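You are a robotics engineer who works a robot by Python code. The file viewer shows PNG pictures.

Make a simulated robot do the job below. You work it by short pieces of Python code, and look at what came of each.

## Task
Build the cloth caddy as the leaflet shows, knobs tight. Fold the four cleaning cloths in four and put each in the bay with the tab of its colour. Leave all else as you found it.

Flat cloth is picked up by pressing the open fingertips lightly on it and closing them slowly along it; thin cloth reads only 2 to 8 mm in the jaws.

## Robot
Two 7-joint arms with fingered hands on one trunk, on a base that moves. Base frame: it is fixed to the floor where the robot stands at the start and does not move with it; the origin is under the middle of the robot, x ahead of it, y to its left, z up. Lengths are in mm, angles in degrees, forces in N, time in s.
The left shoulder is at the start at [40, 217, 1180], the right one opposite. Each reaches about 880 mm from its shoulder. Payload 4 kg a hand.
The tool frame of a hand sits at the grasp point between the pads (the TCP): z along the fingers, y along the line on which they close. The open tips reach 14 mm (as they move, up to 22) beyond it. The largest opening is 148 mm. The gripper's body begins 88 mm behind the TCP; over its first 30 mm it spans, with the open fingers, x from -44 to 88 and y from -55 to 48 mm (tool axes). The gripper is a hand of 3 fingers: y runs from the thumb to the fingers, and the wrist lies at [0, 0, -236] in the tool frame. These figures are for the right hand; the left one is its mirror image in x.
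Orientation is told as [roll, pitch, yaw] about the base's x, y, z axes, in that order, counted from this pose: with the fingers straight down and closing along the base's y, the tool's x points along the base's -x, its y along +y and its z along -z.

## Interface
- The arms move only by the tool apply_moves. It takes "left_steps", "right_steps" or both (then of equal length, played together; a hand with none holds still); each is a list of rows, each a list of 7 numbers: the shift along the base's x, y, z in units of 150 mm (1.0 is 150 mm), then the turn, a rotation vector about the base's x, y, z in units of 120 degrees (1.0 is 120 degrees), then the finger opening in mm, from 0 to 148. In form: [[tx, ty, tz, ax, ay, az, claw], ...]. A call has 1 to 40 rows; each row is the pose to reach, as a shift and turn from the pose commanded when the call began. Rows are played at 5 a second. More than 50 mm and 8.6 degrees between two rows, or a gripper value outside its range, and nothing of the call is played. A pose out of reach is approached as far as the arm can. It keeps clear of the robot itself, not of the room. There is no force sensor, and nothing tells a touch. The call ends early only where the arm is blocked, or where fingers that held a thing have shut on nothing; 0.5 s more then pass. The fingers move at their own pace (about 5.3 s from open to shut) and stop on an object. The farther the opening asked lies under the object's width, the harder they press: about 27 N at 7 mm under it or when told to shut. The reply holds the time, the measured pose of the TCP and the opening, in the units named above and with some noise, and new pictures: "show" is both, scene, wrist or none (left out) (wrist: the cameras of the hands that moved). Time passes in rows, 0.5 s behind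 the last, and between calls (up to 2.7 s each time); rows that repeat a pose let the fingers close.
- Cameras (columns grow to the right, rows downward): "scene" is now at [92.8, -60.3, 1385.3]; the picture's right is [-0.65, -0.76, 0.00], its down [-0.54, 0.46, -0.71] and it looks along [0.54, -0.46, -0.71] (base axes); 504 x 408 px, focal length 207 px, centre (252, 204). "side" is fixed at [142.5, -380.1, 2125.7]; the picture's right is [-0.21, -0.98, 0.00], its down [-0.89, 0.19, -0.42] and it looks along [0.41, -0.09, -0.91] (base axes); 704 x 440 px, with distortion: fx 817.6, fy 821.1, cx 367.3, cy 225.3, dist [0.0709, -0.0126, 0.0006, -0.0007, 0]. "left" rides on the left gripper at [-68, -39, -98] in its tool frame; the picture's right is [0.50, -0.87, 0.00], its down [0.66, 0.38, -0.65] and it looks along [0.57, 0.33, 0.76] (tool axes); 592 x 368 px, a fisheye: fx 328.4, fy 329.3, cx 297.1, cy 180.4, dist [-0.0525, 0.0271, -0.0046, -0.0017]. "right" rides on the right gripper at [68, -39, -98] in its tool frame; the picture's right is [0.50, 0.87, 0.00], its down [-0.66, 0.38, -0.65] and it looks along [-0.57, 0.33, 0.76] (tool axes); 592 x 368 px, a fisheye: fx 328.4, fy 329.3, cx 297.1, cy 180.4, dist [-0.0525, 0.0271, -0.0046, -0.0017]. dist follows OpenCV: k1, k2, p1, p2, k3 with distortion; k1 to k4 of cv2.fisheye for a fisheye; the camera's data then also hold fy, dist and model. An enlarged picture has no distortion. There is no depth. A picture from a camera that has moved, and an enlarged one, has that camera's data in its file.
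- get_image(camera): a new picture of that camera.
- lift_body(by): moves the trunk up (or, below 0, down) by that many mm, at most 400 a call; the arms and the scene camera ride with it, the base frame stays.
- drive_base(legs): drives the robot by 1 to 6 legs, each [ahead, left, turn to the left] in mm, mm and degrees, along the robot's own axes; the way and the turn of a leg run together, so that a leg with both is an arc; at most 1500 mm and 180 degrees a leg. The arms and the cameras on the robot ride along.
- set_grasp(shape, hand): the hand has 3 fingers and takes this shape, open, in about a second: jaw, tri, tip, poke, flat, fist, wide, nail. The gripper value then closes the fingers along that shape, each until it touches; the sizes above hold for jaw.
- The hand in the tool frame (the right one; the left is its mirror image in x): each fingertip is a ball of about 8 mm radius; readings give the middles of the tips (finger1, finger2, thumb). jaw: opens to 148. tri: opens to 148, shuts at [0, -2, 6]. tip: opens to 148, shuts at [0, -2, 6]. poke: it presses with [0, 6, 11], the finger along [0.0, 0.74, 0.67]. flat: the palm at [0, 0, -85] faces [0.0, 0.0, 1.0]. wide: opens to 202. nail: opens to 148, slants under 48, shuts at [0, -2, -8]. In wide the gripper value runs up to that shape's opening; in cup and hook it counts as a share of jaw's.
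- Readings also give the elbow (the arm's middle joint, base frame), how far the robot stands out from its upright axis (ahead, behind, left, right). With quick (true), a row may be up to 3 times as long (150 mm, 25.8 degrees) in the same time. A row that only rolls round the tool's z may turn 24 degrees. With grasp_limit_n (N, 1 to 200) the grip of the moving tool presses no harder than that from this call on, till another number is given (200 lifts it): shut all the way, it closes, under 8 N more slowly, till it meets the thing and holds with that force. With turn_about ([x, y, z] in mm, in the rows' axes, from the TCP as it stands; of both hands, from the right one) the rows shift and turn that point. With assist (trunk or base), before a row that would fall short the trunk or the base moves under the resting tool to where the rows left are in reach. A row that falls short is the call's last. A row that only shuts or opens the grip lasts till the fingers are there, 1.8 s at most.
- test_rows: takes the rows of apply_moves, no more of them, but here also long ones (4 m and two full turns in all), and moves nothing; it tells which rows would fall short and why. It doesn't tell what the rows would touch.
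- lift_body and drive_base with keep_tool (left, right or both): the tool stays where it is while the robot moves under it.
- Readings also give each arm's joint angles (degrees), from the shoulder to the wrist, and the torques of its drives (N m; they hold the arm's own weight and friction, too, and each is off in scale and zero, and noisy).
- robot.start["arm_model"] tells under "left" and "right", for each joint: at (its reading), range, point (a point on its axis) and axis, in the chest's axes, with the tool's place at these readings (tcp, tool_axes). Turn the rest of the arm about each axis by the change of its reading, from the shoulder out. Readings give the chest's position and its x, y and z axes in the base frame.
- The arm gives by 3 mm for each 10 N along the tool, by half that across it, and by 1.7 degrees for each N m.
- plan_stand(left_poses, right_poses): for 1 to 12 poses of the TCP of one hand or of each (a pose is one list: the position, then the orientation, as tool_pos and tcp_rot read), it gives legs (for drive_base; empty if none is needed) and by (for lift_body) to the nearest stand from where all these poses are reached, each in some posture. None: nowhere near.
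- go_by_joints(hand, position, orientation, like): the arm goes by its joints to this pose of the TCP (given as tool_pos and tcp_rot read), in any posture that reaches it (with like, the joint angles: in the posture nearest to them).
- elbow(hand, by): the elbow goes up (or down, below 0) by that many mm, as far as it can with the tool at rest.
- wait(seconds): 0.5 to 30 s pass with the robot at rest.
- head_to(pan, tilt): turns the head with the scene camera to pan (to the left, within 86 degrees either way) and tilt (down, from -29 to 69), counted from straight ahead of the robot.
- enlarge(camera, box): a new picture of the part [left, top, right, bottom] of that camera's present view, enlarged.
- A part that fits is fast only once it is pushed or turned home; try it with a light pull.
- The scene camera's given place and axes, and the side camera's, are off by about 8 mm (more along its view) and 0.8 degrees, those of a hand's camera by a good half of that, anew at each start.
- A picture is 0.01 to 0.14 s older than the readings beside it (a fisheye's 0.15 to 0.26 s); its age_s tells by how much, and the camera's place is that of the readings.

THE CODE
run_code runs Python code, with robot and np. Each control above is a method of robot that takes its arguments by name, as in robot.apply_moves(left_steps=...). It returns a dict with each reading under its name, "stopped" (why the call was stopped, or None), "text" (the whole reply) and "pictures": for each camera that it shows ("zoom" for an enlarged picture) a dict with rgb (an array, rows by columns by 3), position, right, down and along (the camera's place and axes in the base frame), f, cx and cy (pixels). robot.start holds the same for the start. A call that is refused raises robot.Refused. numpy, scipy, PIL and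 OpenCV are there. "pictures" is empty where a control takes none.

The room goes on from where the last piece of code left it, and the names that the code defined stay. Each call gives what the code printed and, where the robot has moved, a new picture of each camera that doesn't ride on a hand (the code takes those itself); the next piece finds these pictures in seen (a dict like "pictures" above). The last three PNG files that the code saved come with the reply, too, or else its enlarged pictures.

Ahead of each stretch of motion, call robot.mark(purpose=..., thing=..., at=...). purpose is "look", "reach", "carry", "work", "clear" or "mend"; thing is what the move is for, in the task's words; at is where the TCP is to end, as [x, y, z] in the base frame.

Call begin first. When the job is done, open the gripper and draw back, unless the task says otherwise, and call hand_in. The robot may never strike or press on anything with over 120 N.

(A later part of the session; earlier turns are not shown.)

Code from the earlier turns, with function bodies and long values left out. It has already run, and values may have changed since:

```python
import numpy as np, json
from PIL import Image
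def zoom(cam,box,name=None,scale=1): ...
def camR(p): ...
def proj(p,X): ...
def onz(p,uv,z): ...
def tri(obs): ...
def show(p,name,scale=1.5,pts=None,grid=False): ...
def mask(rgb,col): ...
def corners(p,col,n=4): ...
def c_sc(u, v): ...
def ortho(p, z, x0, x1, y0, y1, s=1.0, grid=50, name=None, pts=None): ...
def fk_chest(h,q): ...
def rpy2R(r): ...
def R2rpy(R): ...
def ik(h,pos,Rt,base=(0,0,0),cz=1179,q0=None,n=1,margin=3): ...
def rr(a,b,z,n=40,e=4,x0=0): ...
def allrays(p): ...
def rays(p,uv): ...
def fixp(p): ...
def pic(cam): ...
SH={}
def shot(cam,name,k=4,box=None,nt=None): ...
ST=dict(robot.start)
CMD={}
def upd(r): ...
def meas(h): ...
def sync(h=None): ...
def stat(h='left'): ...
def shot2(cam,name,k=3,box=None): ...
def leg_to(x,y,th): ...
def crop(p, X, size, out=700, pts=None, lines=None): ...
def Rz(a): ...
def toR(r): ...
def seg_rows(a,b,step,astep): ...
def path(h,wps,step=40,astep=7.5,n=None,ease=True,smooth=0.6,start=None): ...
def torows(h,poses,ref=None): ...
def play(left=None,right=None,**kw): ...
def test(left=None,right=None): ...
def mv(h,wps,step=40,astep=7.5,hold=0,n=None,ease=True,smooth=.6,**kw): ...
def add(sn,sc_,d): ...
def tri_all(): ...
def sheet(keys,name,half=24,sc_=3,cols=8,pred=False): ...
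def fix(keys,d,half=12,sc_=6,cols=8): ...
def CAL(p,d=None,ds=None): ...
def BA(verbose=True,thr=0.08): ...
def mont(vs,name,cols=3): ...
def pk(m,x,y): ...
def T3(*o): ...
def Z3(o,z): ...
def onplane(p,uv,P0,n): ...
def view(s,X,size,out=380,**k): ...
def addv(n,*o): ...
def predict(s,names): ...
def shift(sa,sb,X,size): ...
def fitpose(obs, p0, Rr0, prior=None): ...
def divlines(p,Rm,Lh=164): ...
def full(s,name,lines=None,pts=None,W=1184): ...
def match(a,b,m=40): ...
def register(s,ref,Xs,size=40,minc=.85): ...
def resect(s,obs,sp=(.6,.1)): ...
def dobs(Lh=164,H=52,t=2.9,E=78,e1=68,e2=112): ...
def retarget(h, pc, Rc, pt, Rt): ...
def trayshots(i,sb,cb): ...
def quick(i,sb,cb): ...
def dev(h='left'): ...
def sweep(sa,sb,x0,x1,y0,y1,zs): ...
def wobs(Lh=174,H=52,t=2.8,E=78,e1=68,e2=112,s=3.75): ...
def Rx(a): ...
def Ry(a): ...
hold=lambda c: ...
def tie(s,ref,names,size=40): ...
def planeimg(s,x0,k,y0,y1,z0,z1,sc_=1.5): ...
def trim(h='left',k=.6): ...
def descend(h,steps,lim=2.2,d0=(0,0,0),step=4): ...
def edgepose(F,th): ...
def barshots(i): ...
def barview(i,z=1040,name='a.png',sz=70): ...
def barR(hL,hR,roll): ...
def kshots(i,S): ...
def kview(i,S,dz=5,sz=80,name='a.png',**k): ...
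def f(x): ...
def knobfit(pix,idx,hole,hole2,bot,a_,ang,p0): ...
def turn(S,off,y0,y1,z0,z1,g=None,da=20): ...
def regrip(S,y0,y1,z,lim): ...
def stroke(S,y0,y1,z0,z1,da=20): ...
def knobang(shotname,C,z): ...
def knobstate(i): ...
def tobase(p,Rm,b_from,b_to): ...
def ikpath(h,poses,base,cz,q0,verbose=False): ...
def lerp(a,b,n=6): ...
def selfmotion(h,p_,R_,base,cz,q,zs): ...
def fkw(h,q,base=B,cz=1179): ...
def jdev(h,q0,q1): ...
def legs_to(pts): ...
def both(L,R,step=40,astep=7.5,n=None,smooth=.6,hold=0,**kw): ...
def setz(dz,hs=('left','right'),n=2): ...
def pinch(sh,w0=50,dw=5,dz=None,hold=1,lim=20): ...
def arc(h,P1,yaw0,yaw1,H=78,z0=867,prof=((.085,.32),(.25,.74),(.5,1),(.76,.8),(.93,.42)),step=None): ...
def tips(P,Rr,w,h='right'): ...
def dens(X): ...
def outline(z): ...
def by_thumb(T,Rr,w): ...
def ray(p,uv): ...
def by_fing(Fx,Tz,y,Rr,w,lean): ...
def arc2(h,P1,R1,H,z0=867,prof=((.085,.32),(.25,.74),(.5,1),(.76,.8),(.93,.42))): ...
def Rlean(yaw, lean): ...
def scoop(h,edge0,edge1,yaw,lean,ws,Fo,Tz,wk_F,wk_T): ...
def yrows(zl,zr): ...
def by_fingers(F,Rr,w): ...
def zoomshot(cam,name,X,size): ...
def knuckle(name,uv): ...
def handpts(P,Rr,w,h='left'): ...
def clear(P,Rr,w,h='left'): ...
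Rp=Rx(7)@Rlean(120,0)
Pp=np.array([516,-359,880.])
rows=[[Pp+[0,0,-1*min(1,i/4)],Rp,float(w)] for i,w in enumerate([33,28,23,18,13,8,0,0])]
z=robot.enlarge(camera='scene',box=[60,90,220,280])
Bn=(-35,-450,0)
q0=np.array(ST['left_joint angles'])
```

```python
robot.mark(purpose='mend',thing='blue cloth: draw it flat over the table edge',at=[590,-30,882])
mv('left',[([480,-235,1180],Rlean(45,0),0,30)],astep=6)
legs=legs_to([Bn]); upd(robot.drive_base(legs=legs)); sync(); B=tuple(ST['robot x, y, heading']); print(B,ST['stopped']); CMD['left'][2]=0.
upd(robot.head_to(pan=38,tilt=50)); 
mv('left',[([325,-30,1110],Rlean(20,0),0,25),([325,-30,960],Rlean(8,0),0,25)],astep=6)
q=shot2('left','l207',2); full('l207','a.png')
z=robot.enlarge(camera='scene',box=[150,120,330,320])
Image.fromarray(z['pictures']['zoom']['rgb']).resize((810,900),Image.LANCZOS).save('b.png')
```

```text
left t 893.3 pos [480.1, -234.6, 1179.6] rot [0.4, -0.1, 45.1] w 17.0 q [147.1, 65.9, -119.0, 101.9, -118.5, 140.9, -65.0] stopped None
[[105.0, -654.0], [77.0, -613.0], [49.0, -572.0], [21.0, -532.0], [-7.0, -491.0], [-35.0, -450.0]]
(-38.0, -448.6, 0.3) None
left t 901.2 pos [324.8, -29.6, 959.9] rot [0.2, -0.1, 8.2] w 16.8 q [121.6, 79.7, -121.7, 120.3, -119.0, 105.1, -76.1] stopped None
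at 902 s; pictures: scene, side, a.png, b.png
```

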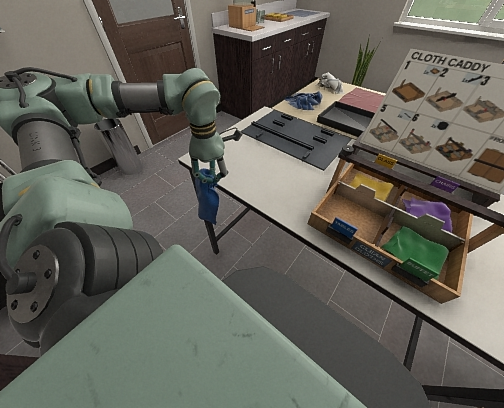

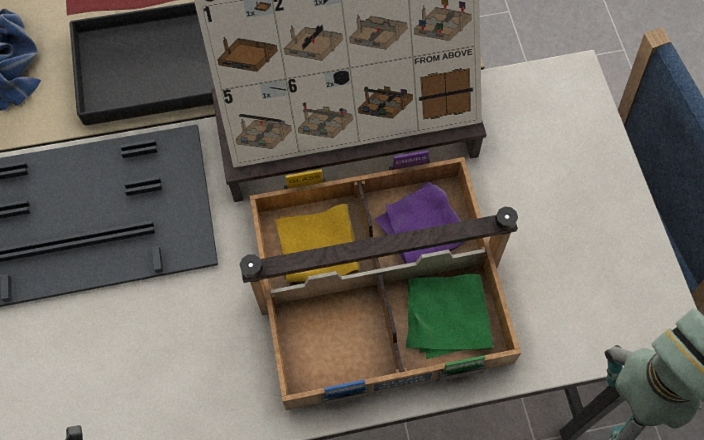

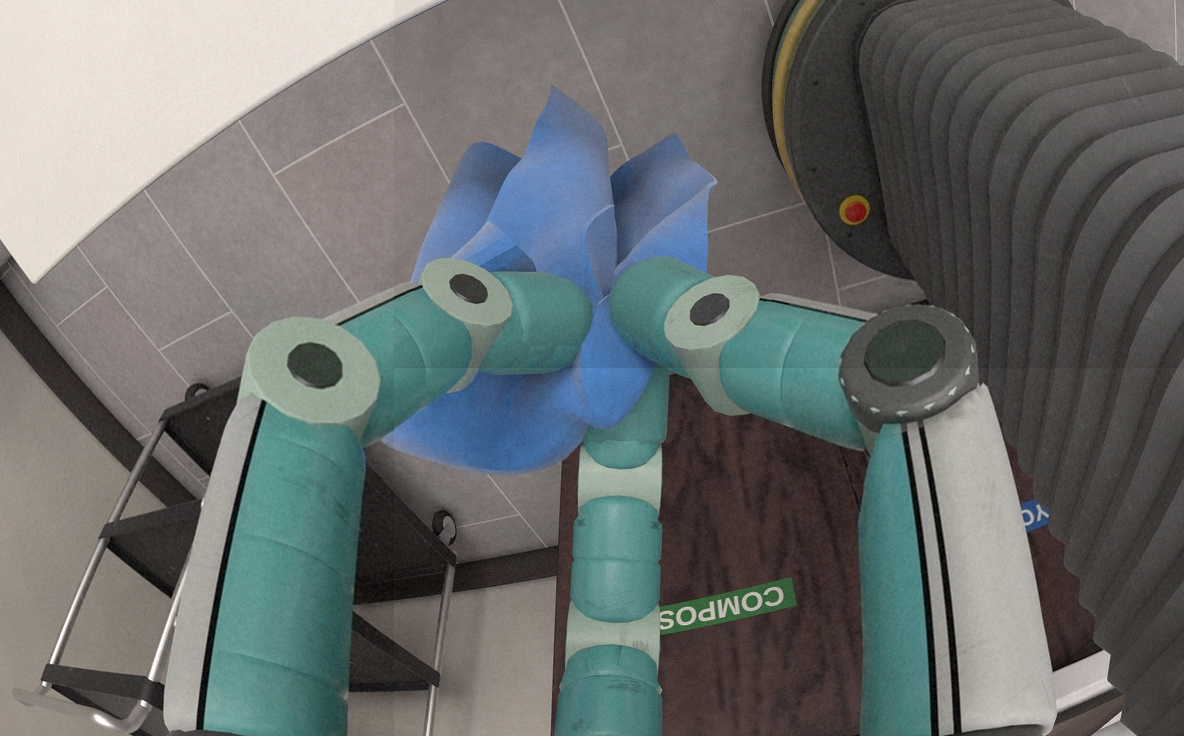

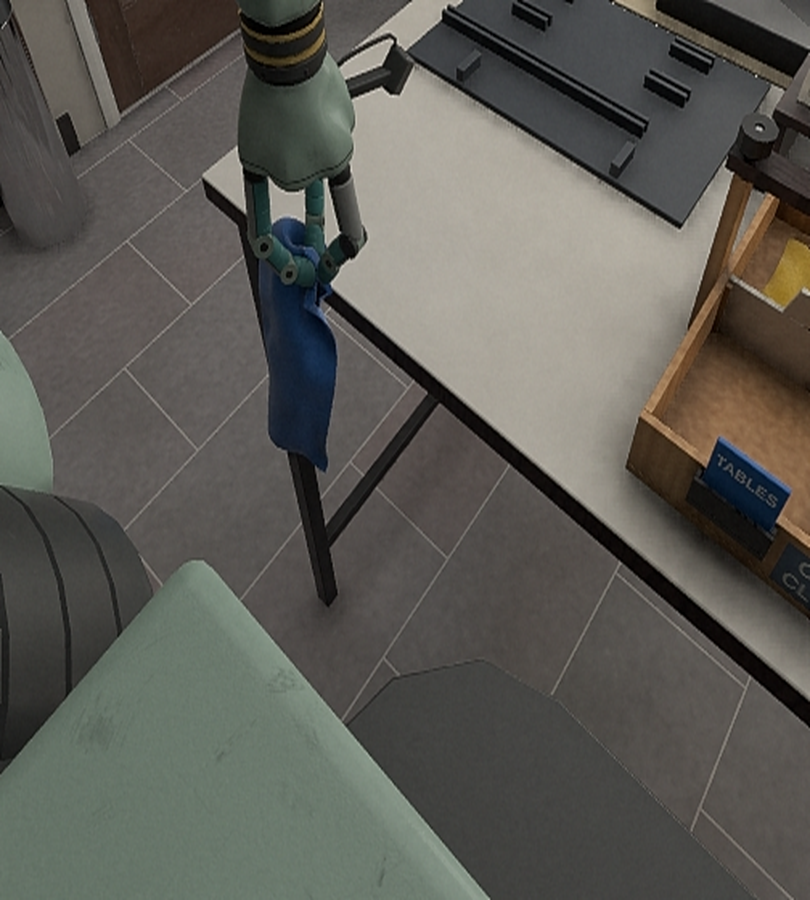

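```python
R8=Rlean(4,0)
mv('left',[([350,-75,910],R8,0,18),([388,-85,888],R8,0,14),([420,-55,884],R8,0,12),([450,-25,882],R8,0,12)],smooth=.6)
q=shot2('left','l208',2); full('l208','a.png')
z=robot.enlarge(camera='scene',box=[180,140,290,250])
Image.fromarray(z['pictures']['zoom']['rgb']).resize((900,900),Image.LANCZOS).save('b.png')
q=shot2('side','d208',3,[0,300,200,440]); im=ortho(CAL(SH['d208']),858,330,640,-200,120,2.8,50,'c.png')
```

```text
left t 906.0 pos [449.8, -24.7, 881.8] rot [0.0, 0.0, 3.9] w 16.8 q [103.9, 60.8, -121.6, 91.8, -107.6, 83.4, -82.2] stopped None
at 907 s; pictures: scene, side, a.png, b.png, c.png
```

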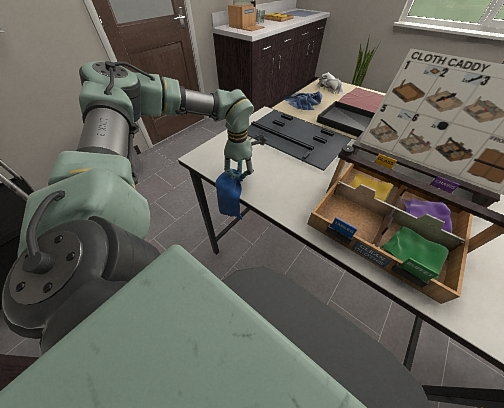

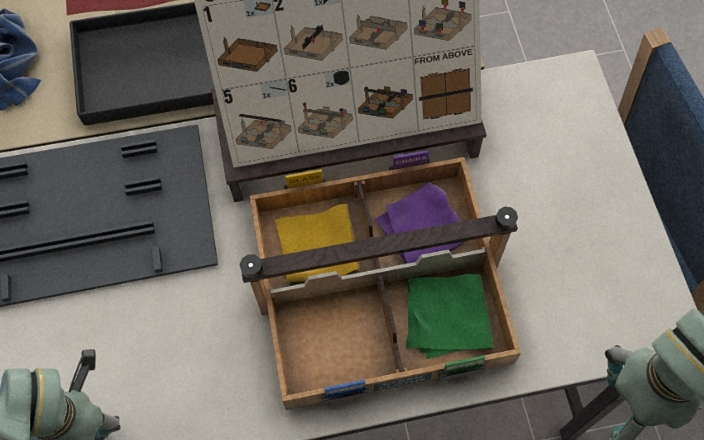

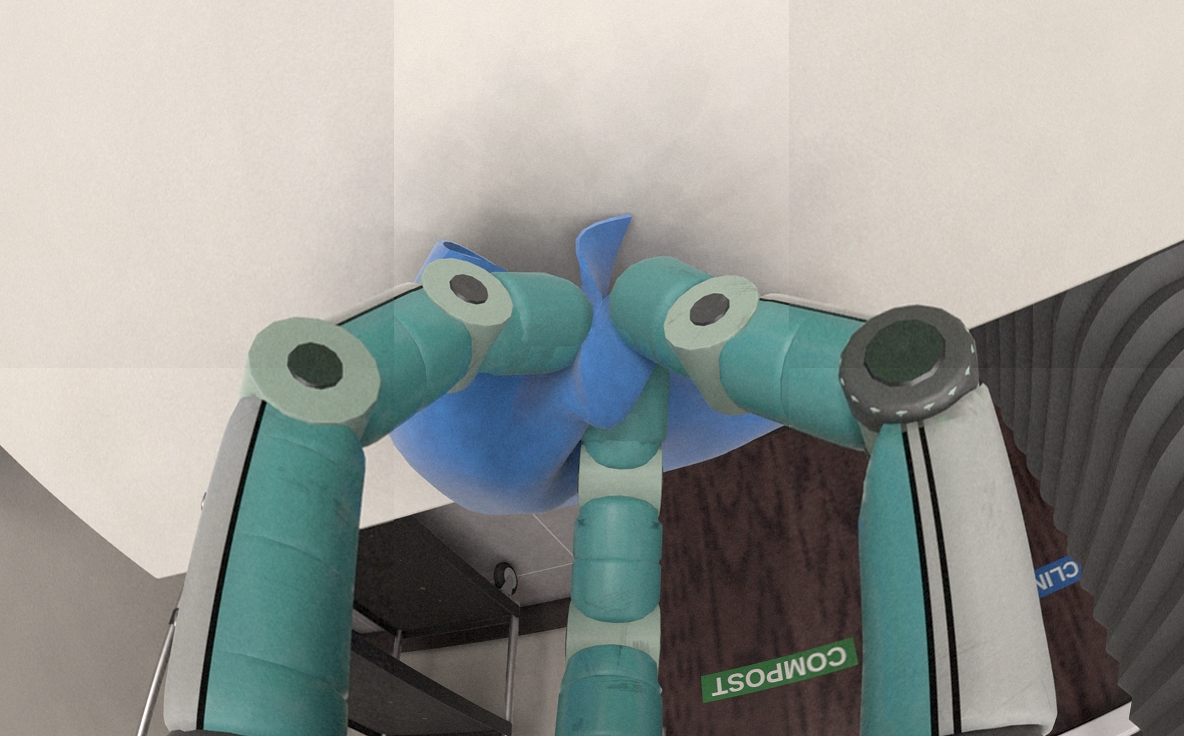

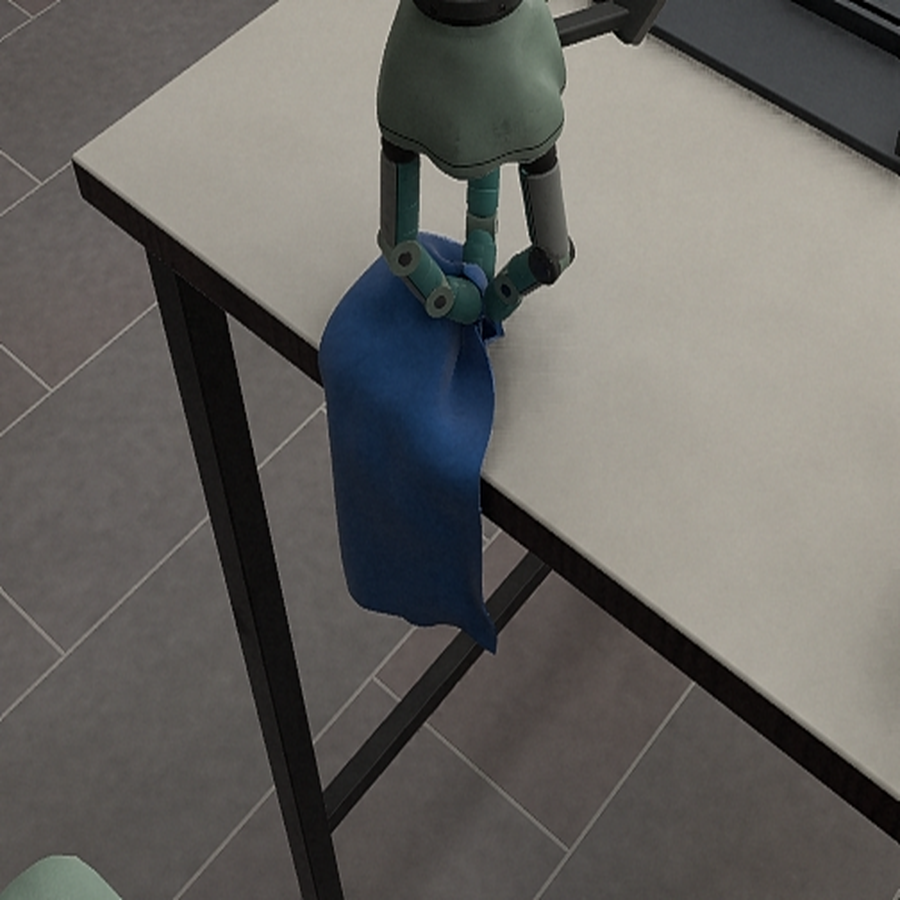

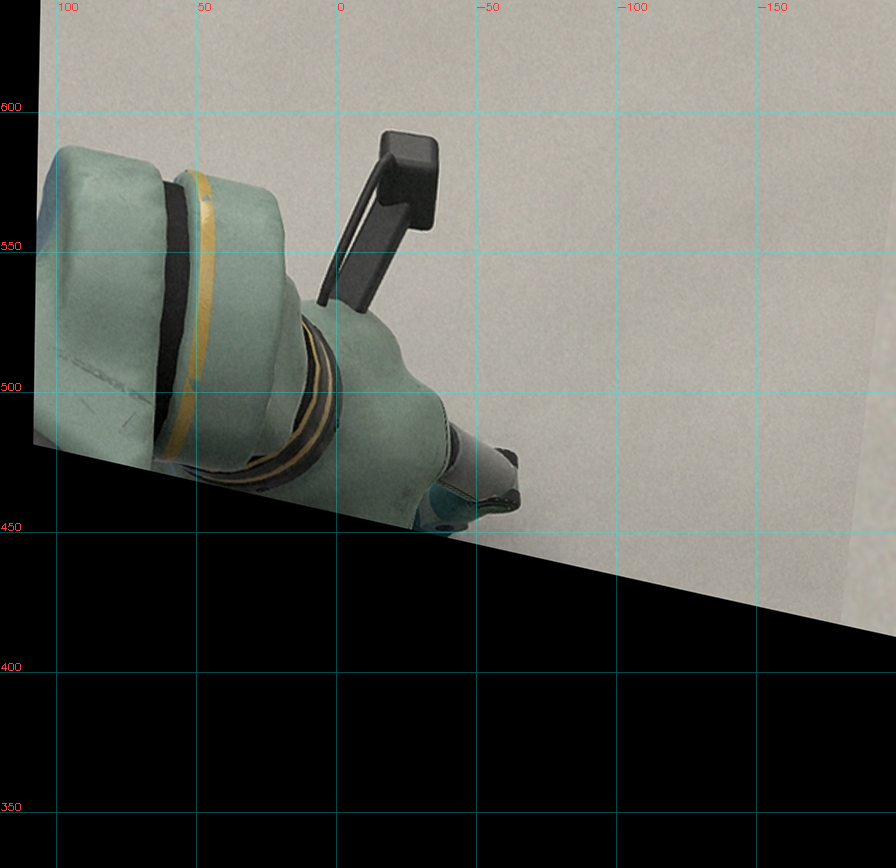

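```python
mv('left',[([500,-8,881],Rlean(2,0),0,14),([572,-5,880],Rlean(0,0),0,14)],smooth=.6)
q=shot2('left','l209',2); full('l209','a.png')
q=shot2('scene','s209',6,[200,120,310,230])
full('s209','b.png',W=3024); Image.open('b.png').crop((1200,720,1860,1380)).resize((990,990),Image.LANCZOS).save('b.png')
im=ortho(CAL(SH['s209']),857,320,640,-150,130,3,50,'c.png')
```

```text
left t 909.7 pos [572.2, -4.9, 879.7] rot [0.1, 0.2, 0.2] w 16.8 q [94.3, 40.4, -118.0, 47.5, -95.8, 88.0, -112.3] stopped None
at 910 s; pictures: scene, side, a.png, b.png, c.png
```

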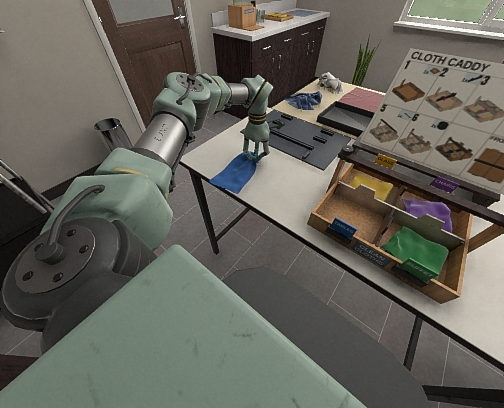

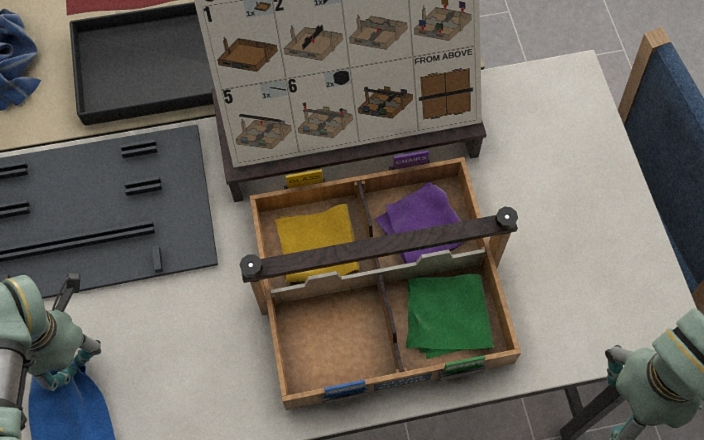

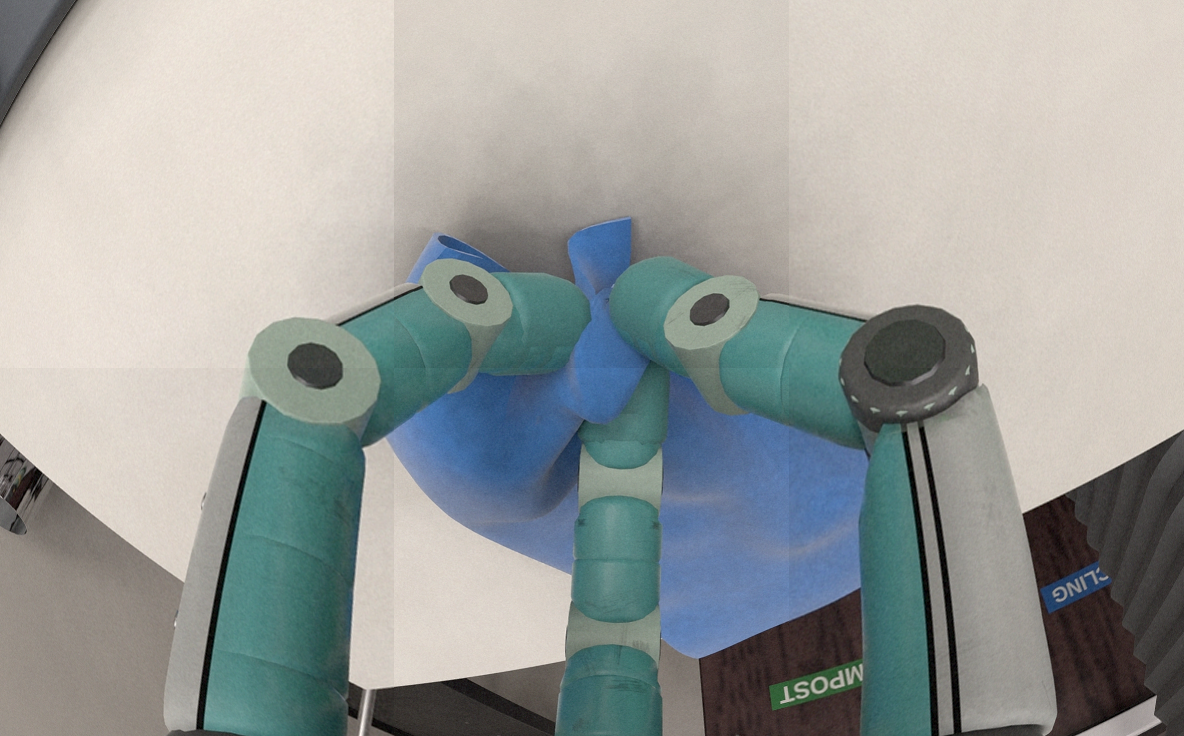

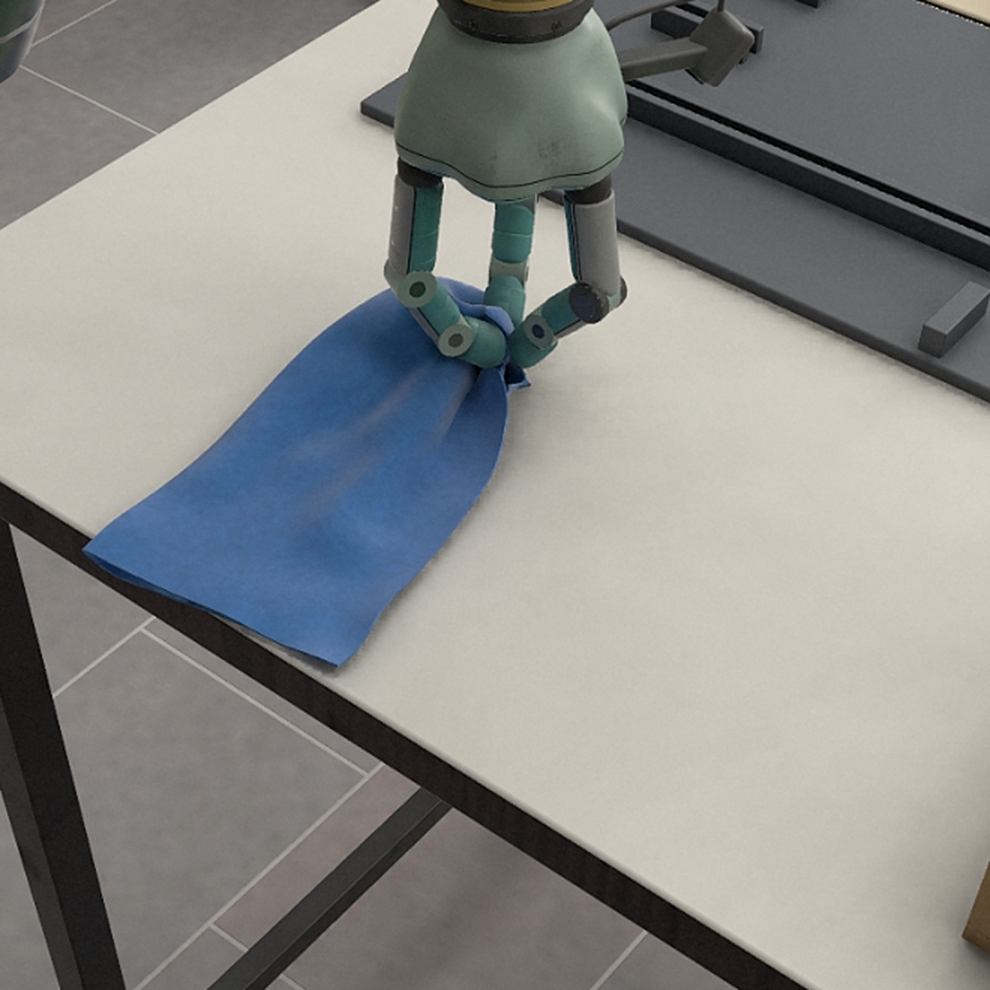

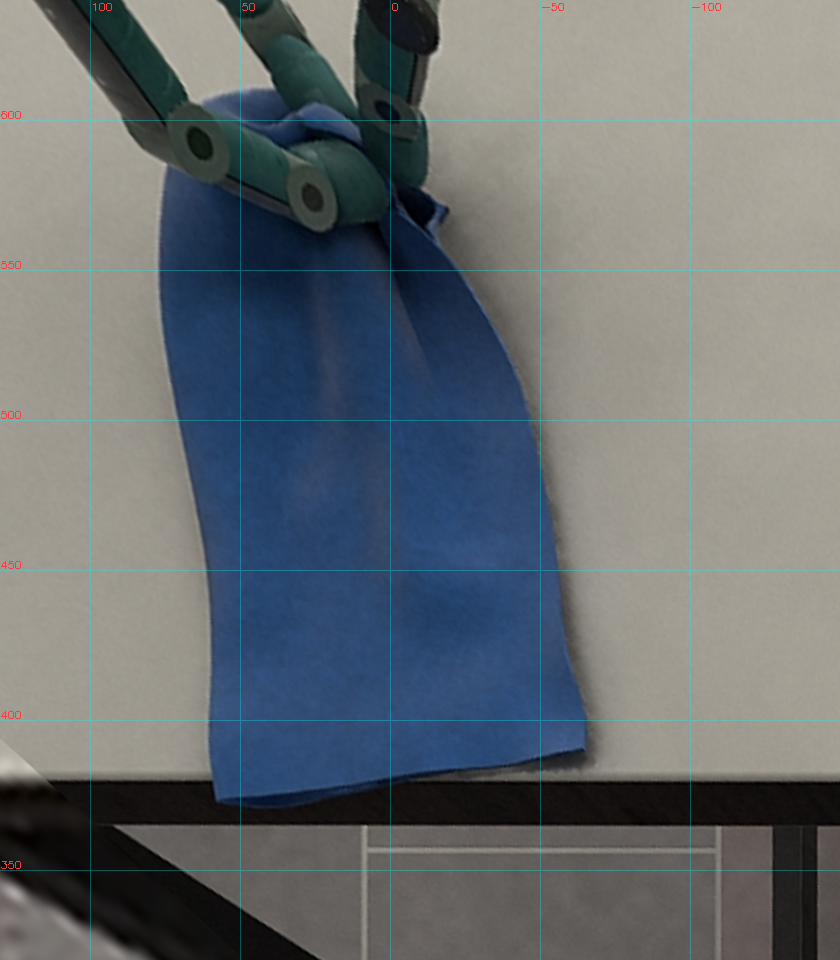

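```python
C=np.array([440,0.]); wps=[]
for a in np.linspace(-10,-92,10):
    t=-a/92; r=132+8*t
    wps.append(([C[0]+r*np.cos(np.radians(a-2)),C[1]+r*np.sin(np.radians(a-2)),880+7*np.sin(np.pi*min(1,t*1.0))],Rlean(a*.93,0),0,11))
pa=path('left',wps,astep=5); print(len(pa),pa[-1][0]); test(pa,None)
print(ST["left joints allow a turn about the tool's z of"])
q0=np.array(ST['left_joint angles'])
for p,Rr,w in pa[::4]+[pa[-1]]:
    e,q0,el=ik('left',p,Rr,B,1179,q0); print(p.round(0),round(float(e),3),q0.round(0))
```

```text
22 [ 430.23 -139.66  880.  ]
test: every row is in reach
left fingertips at the last pose, as now bent (base frame): [[437.0, -146.0, 878.0], [429.0, -130.0, 878.0], [419.0, -141.0, 877.0]]
[60.0, -280.0]
[572. -10. 880.] 0.0 [  93.   39. -118.   46.  -96.   88. -114.]
[564. -49. 884.] 0.0 [  96.   40. -118.   57.  -97.   86. -120.]
[544. -86. 887.] 0.0 [  98.   42. -119.   69. -100.   84. -126.]
[ 513. -115.  887.] 0.0 [ 100.   44. -120.   82. -102.   82. -132.]
[ 474. -134.  884.] 0.0 [ 102.   47. -121.   94. -105.   80. -139.]
[ 435. -139.  880.] 0.0 [ 104.   51. -124.  104. -108.   78. -147.]
[ 430. -140.  880.] 0.0 [ 104.   51. -124.  105. -109.   78. -147.]
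at 910 s; pictures: scene, side
```

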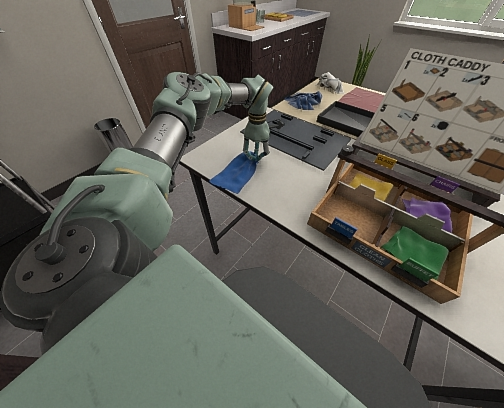

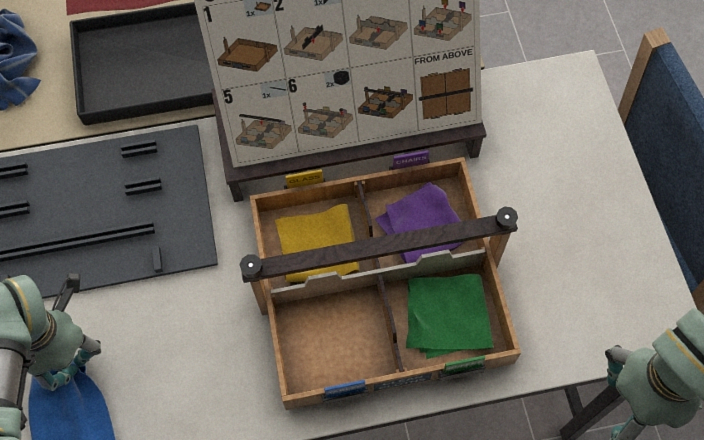

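```python
robot.mark(purpose='mend',thing='blue cloth: turn its open edge to the table edge',at=[432,-170,880])
def spir(a):
    t=-a/92; r=132+36*t
    return ([C[0]+r*np.cos(np.radians(a-2)),C[1]+r*np.sin(np.radians(a-2)),880+6*np.sin(np.pi*t)],Rlean(a*.93,0),0,11)
mv('left',[spir(a) for a in np.linspace(-10,-62,7)],astep=5)
q=shot2('scene','s210',6,[200,130,310,240])
im=ortho(CAL(SH['s210']),857,320,640,-220,130,2.8,50,'c.png')
```

```text
left t 913.6 pos [508.4, -140.4, 884.9] rot [0.0, 0.0, -57.5] w 16.8 q [102.4, 43.2, -121.5, 86.2, -101.7, 80.3, -132.2] stopped None
at 914 s; pictures: scene, side, c.png
```

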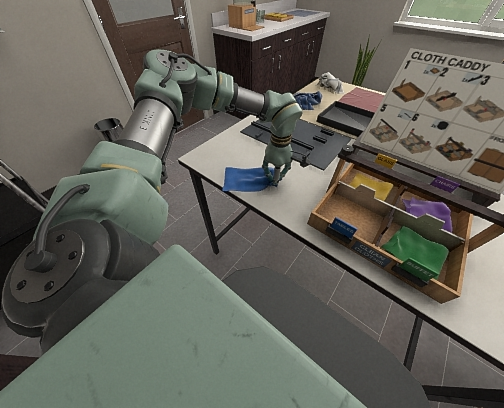

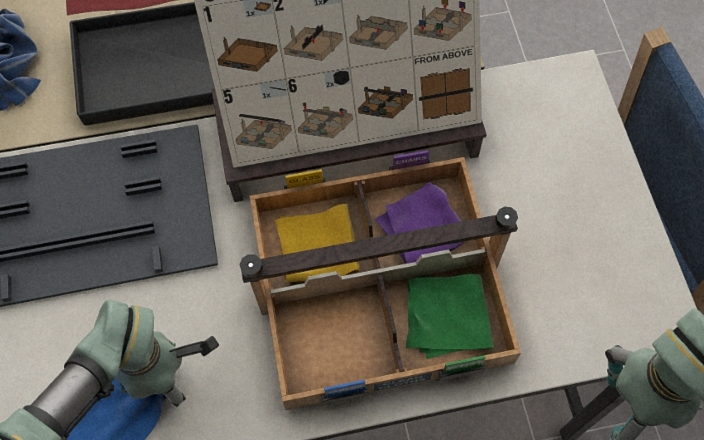

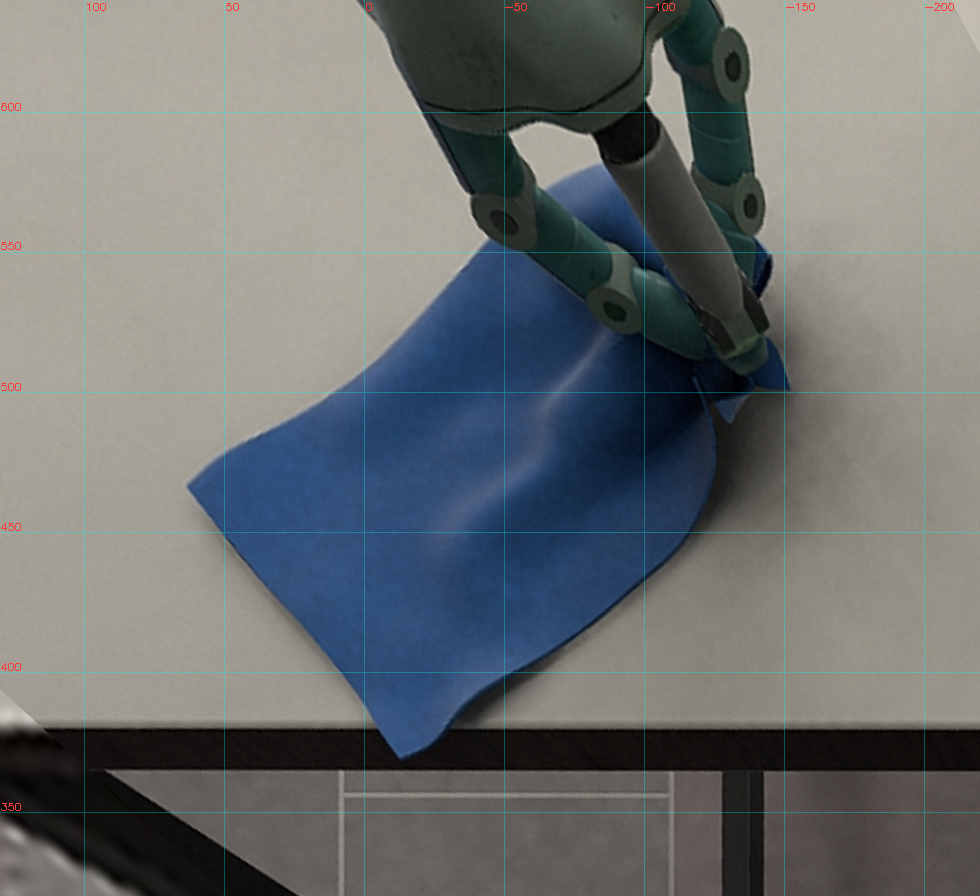

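```python
mv('left',[([482,-156,885],Rlean(-68,0),0,11),([455,-166,883],Rlean(-78,0),0,11),([428,-172,880],Rlean(-88,0),0,11)],astep=5)
q=shot2('scene','s211',6,[200,130,310,240])
im=ortho(CAL(SH['s211']),857,320,600,-240,110,2.8,50,'c.png')
q=shot2('left','l211',2); full('l211','a.png')
```

```text
left t 916.2 pos [427.6, -172.2, 880.0] rot [-0.1, 0.1, -87.9] w 16.8 q [106.0, 48.2, -124.6, 108.4, -108.4, 77.3, -143.5] stopped None
at 916 s; pictures: scene, side, c.png, a.png
```

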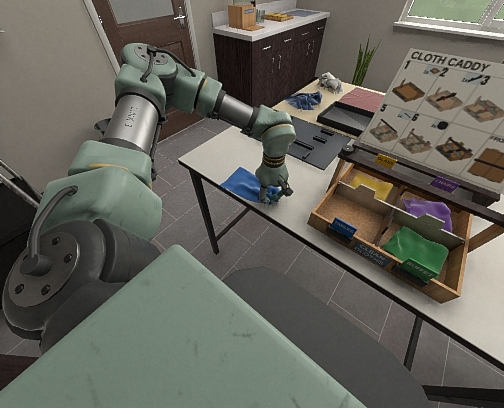

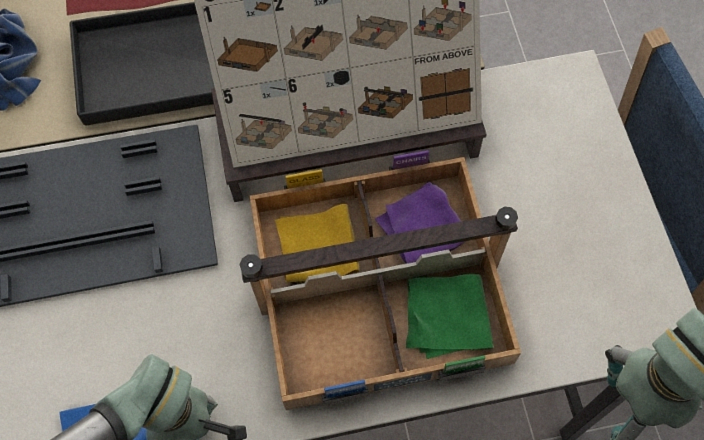

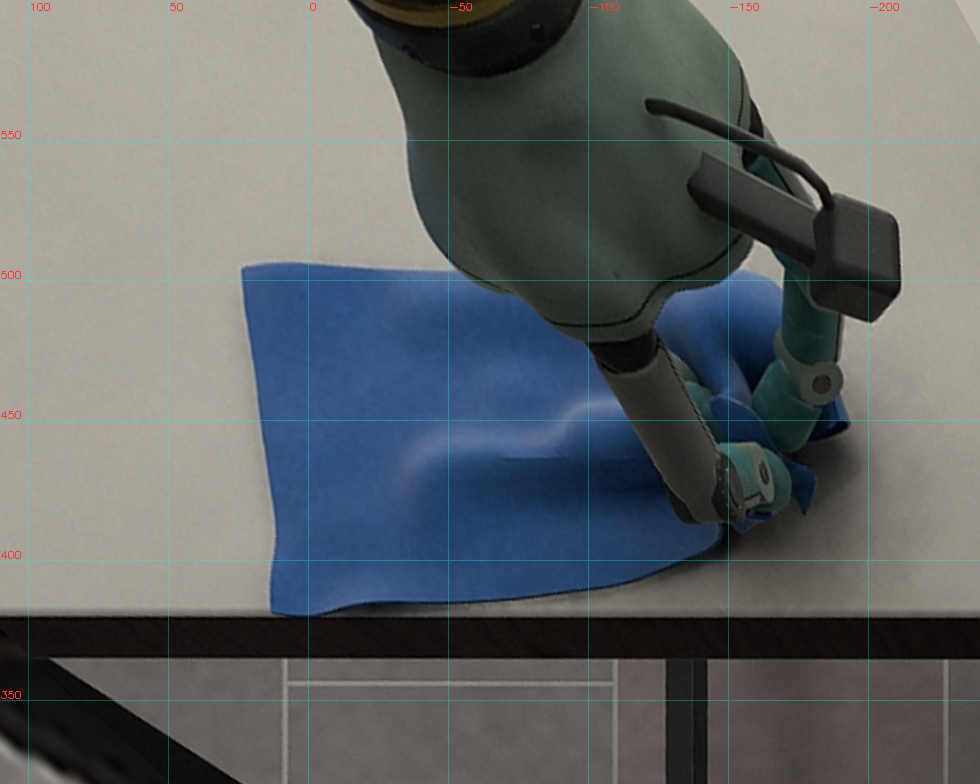

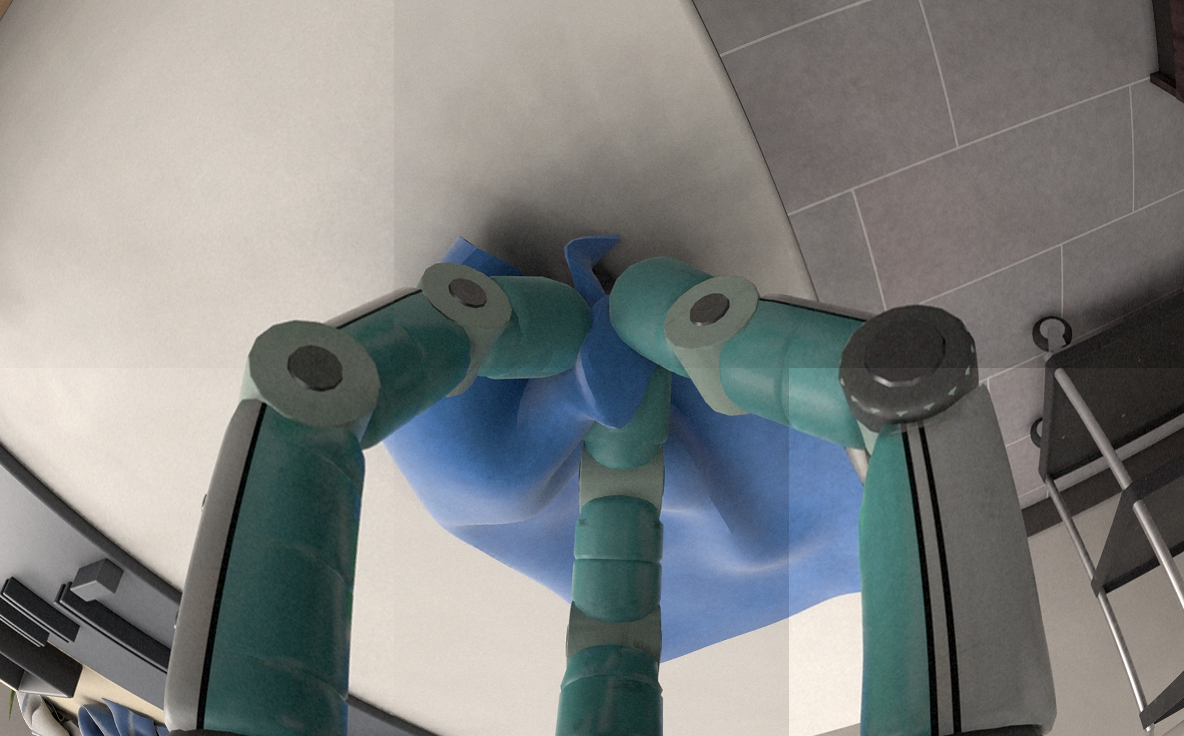

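```python
robot.mark(purpose='clear',thing='blue cloth',at=[372,-300,1040])
CMD['left'][2]=15.
mv('left',[([418,-176,883],Rlean(-90,0),30),([416,-182,888],Rlean(-90,0),62),([416,-190,930],Rlean(-90,0),66,16),([400,-225,1000],Rlean(-45,0),66,30),([372,-300,1040],Rlean(88,6),66,30)],astep=8,smooth=.4)
q=shot2('scene','s212',6,[200,130,310,240])
im=ortho(CAL(SH['s212']),857,320,600,-260,90,2.8,50,'c.png')
full('s212','b.png',W=3024); Image.open('b.png').crop((1260,900,1800,1380)).resize((1080,960),Image.LANCZOS).save('b.png')
q=shot2('left','l212',2); full('l212','a.png')
```

```text
left t 922.4 pos [371.7, -300.8, 1039.7] rot [-6.1, -0.2, 88.1] w 65.0 q [113.3, 39.0, -99.0, 124.6, -109.5, 101.3, 50.5] stopped None
at 922 s; pictures: scene, side, c.png, b.png, a.png
```

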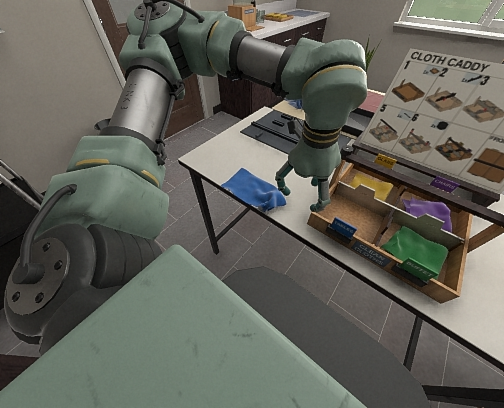

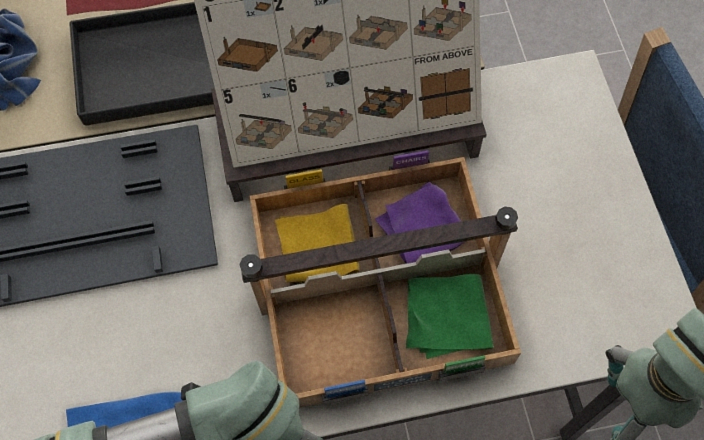

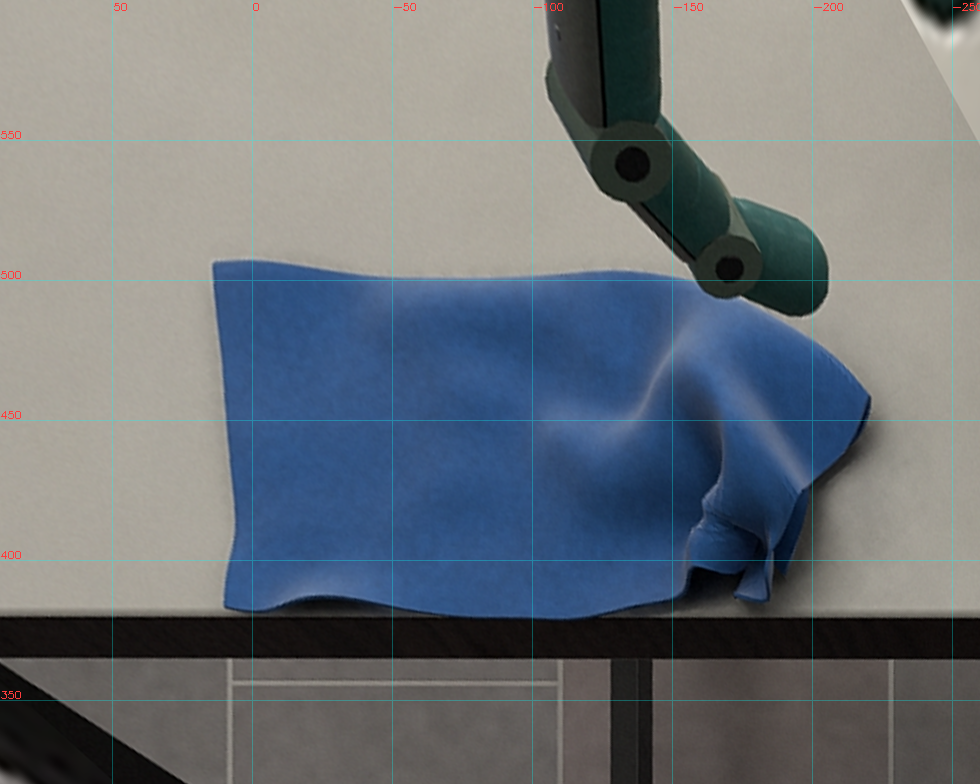

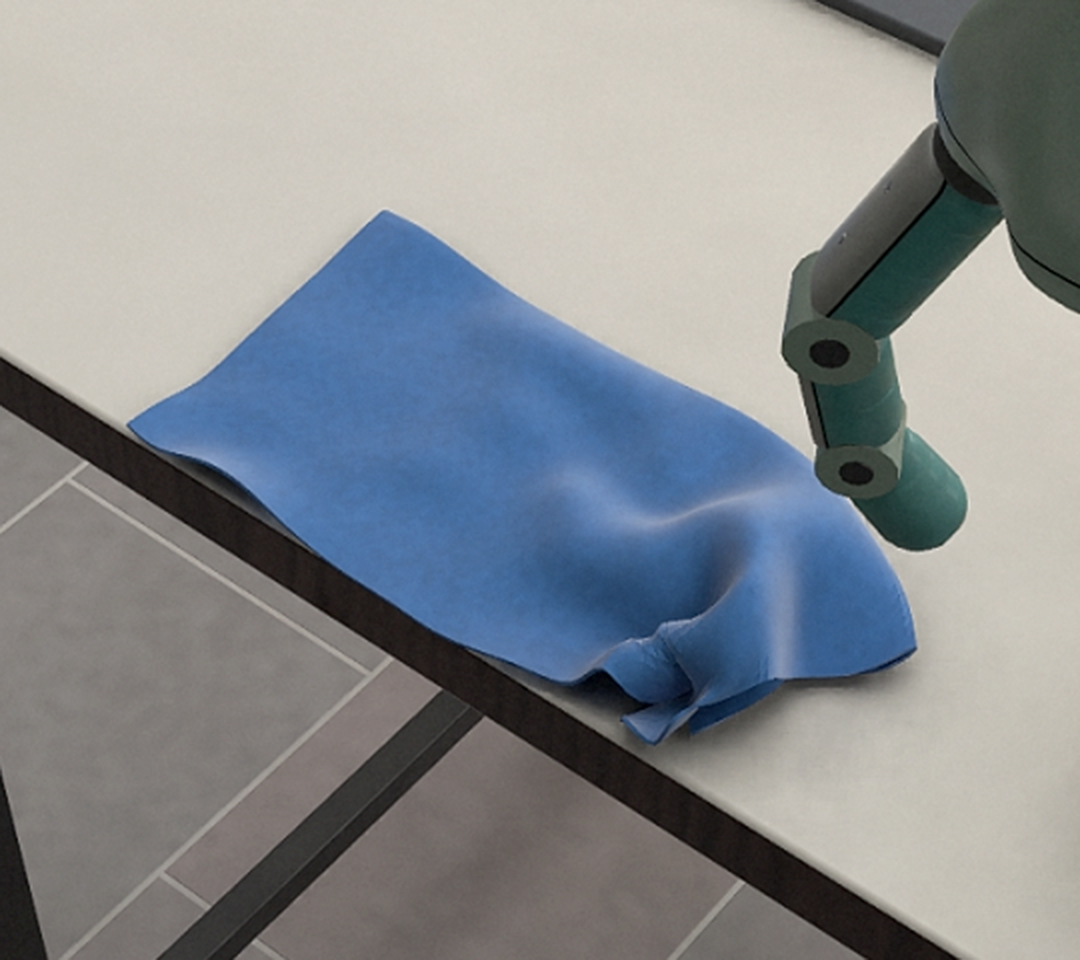

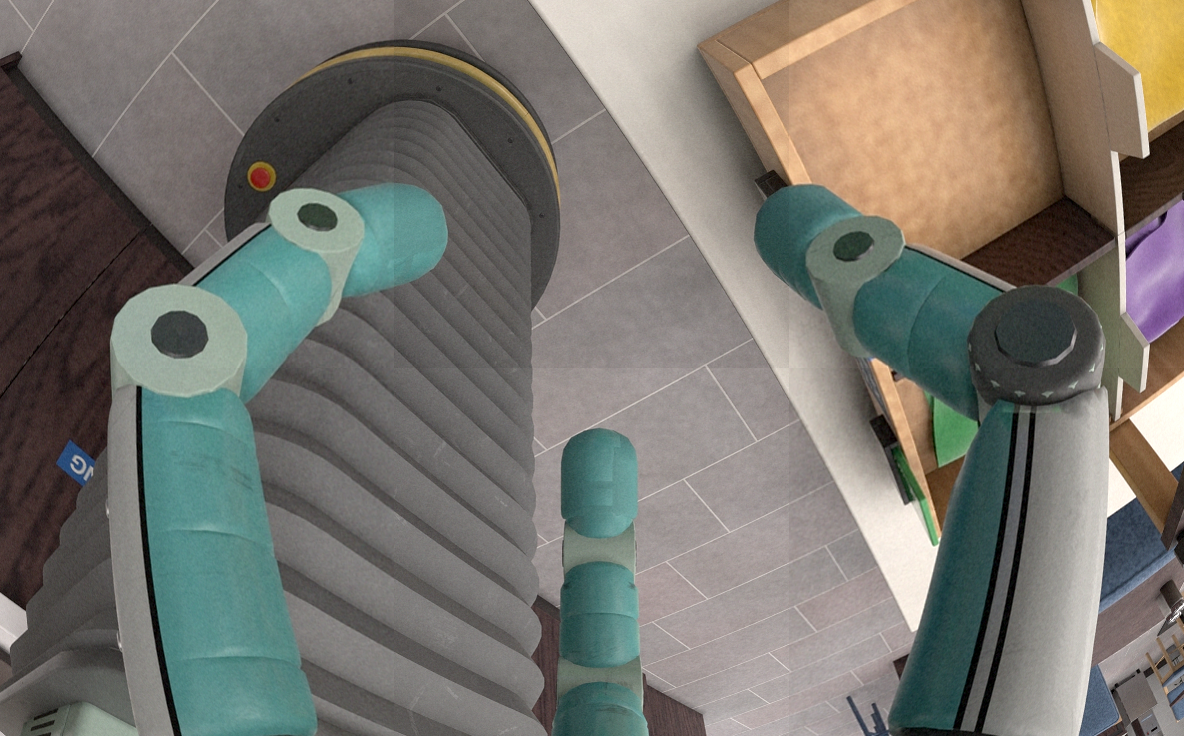

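```python
robot.mark(purpose='mend',thing='blue cloth: take its open edge with both hands',at=[372,-20,850])
Bn=(-15,-80,0)
legs=legs_to([Bn]); upd(robot.drive_base(legs=legs)); sync(); B=tuple(ST['robot x, y, heading']); print(B,ST['stopped'])
upd(robot.head_to(pan=0,tilt=54)); stat('left'); stat('right')
q=shot2('scene','s213',6,[190,160,330,270])
im=ortho(CAL(SH['s213']),857,340,560,-260,60,3.2,50,'c.png')
q=shot2('left','l213',2); q=shot2('right','r213',2)
X=[405,-175,865]
vs=[view(s,X,110,out=520) for s in ['s212','s213','l213']]; mont(vs,'a.png',3)
```

```text
[[-38.0, -449.0], [-34.0, -375.0], [-29.0, -301.0], [-24.0, -227.0], [-20.0, -154.0], [-15.0, -80.0]]
(-8.7, -88.8, -0.6) None
left t 926.4 pos [399.5, 59.6, 1039.8] rot [-6.1, -0.2, 87.3] w 65.0 q [113.3, 39.0, -99.0, 124.6, -109.4, 101.3, 50.4] stopped None
right t 926.4 pos [320.6, -398.7, 1064.9] rot [0.0, 0.1, 104.3] w 58.5 q [133.2, 66.0, -114.5, 131.2, -103.6, 110.9, 10.8] stopped None
at 926 s; pictures: scene, side, c.png, a.png
```

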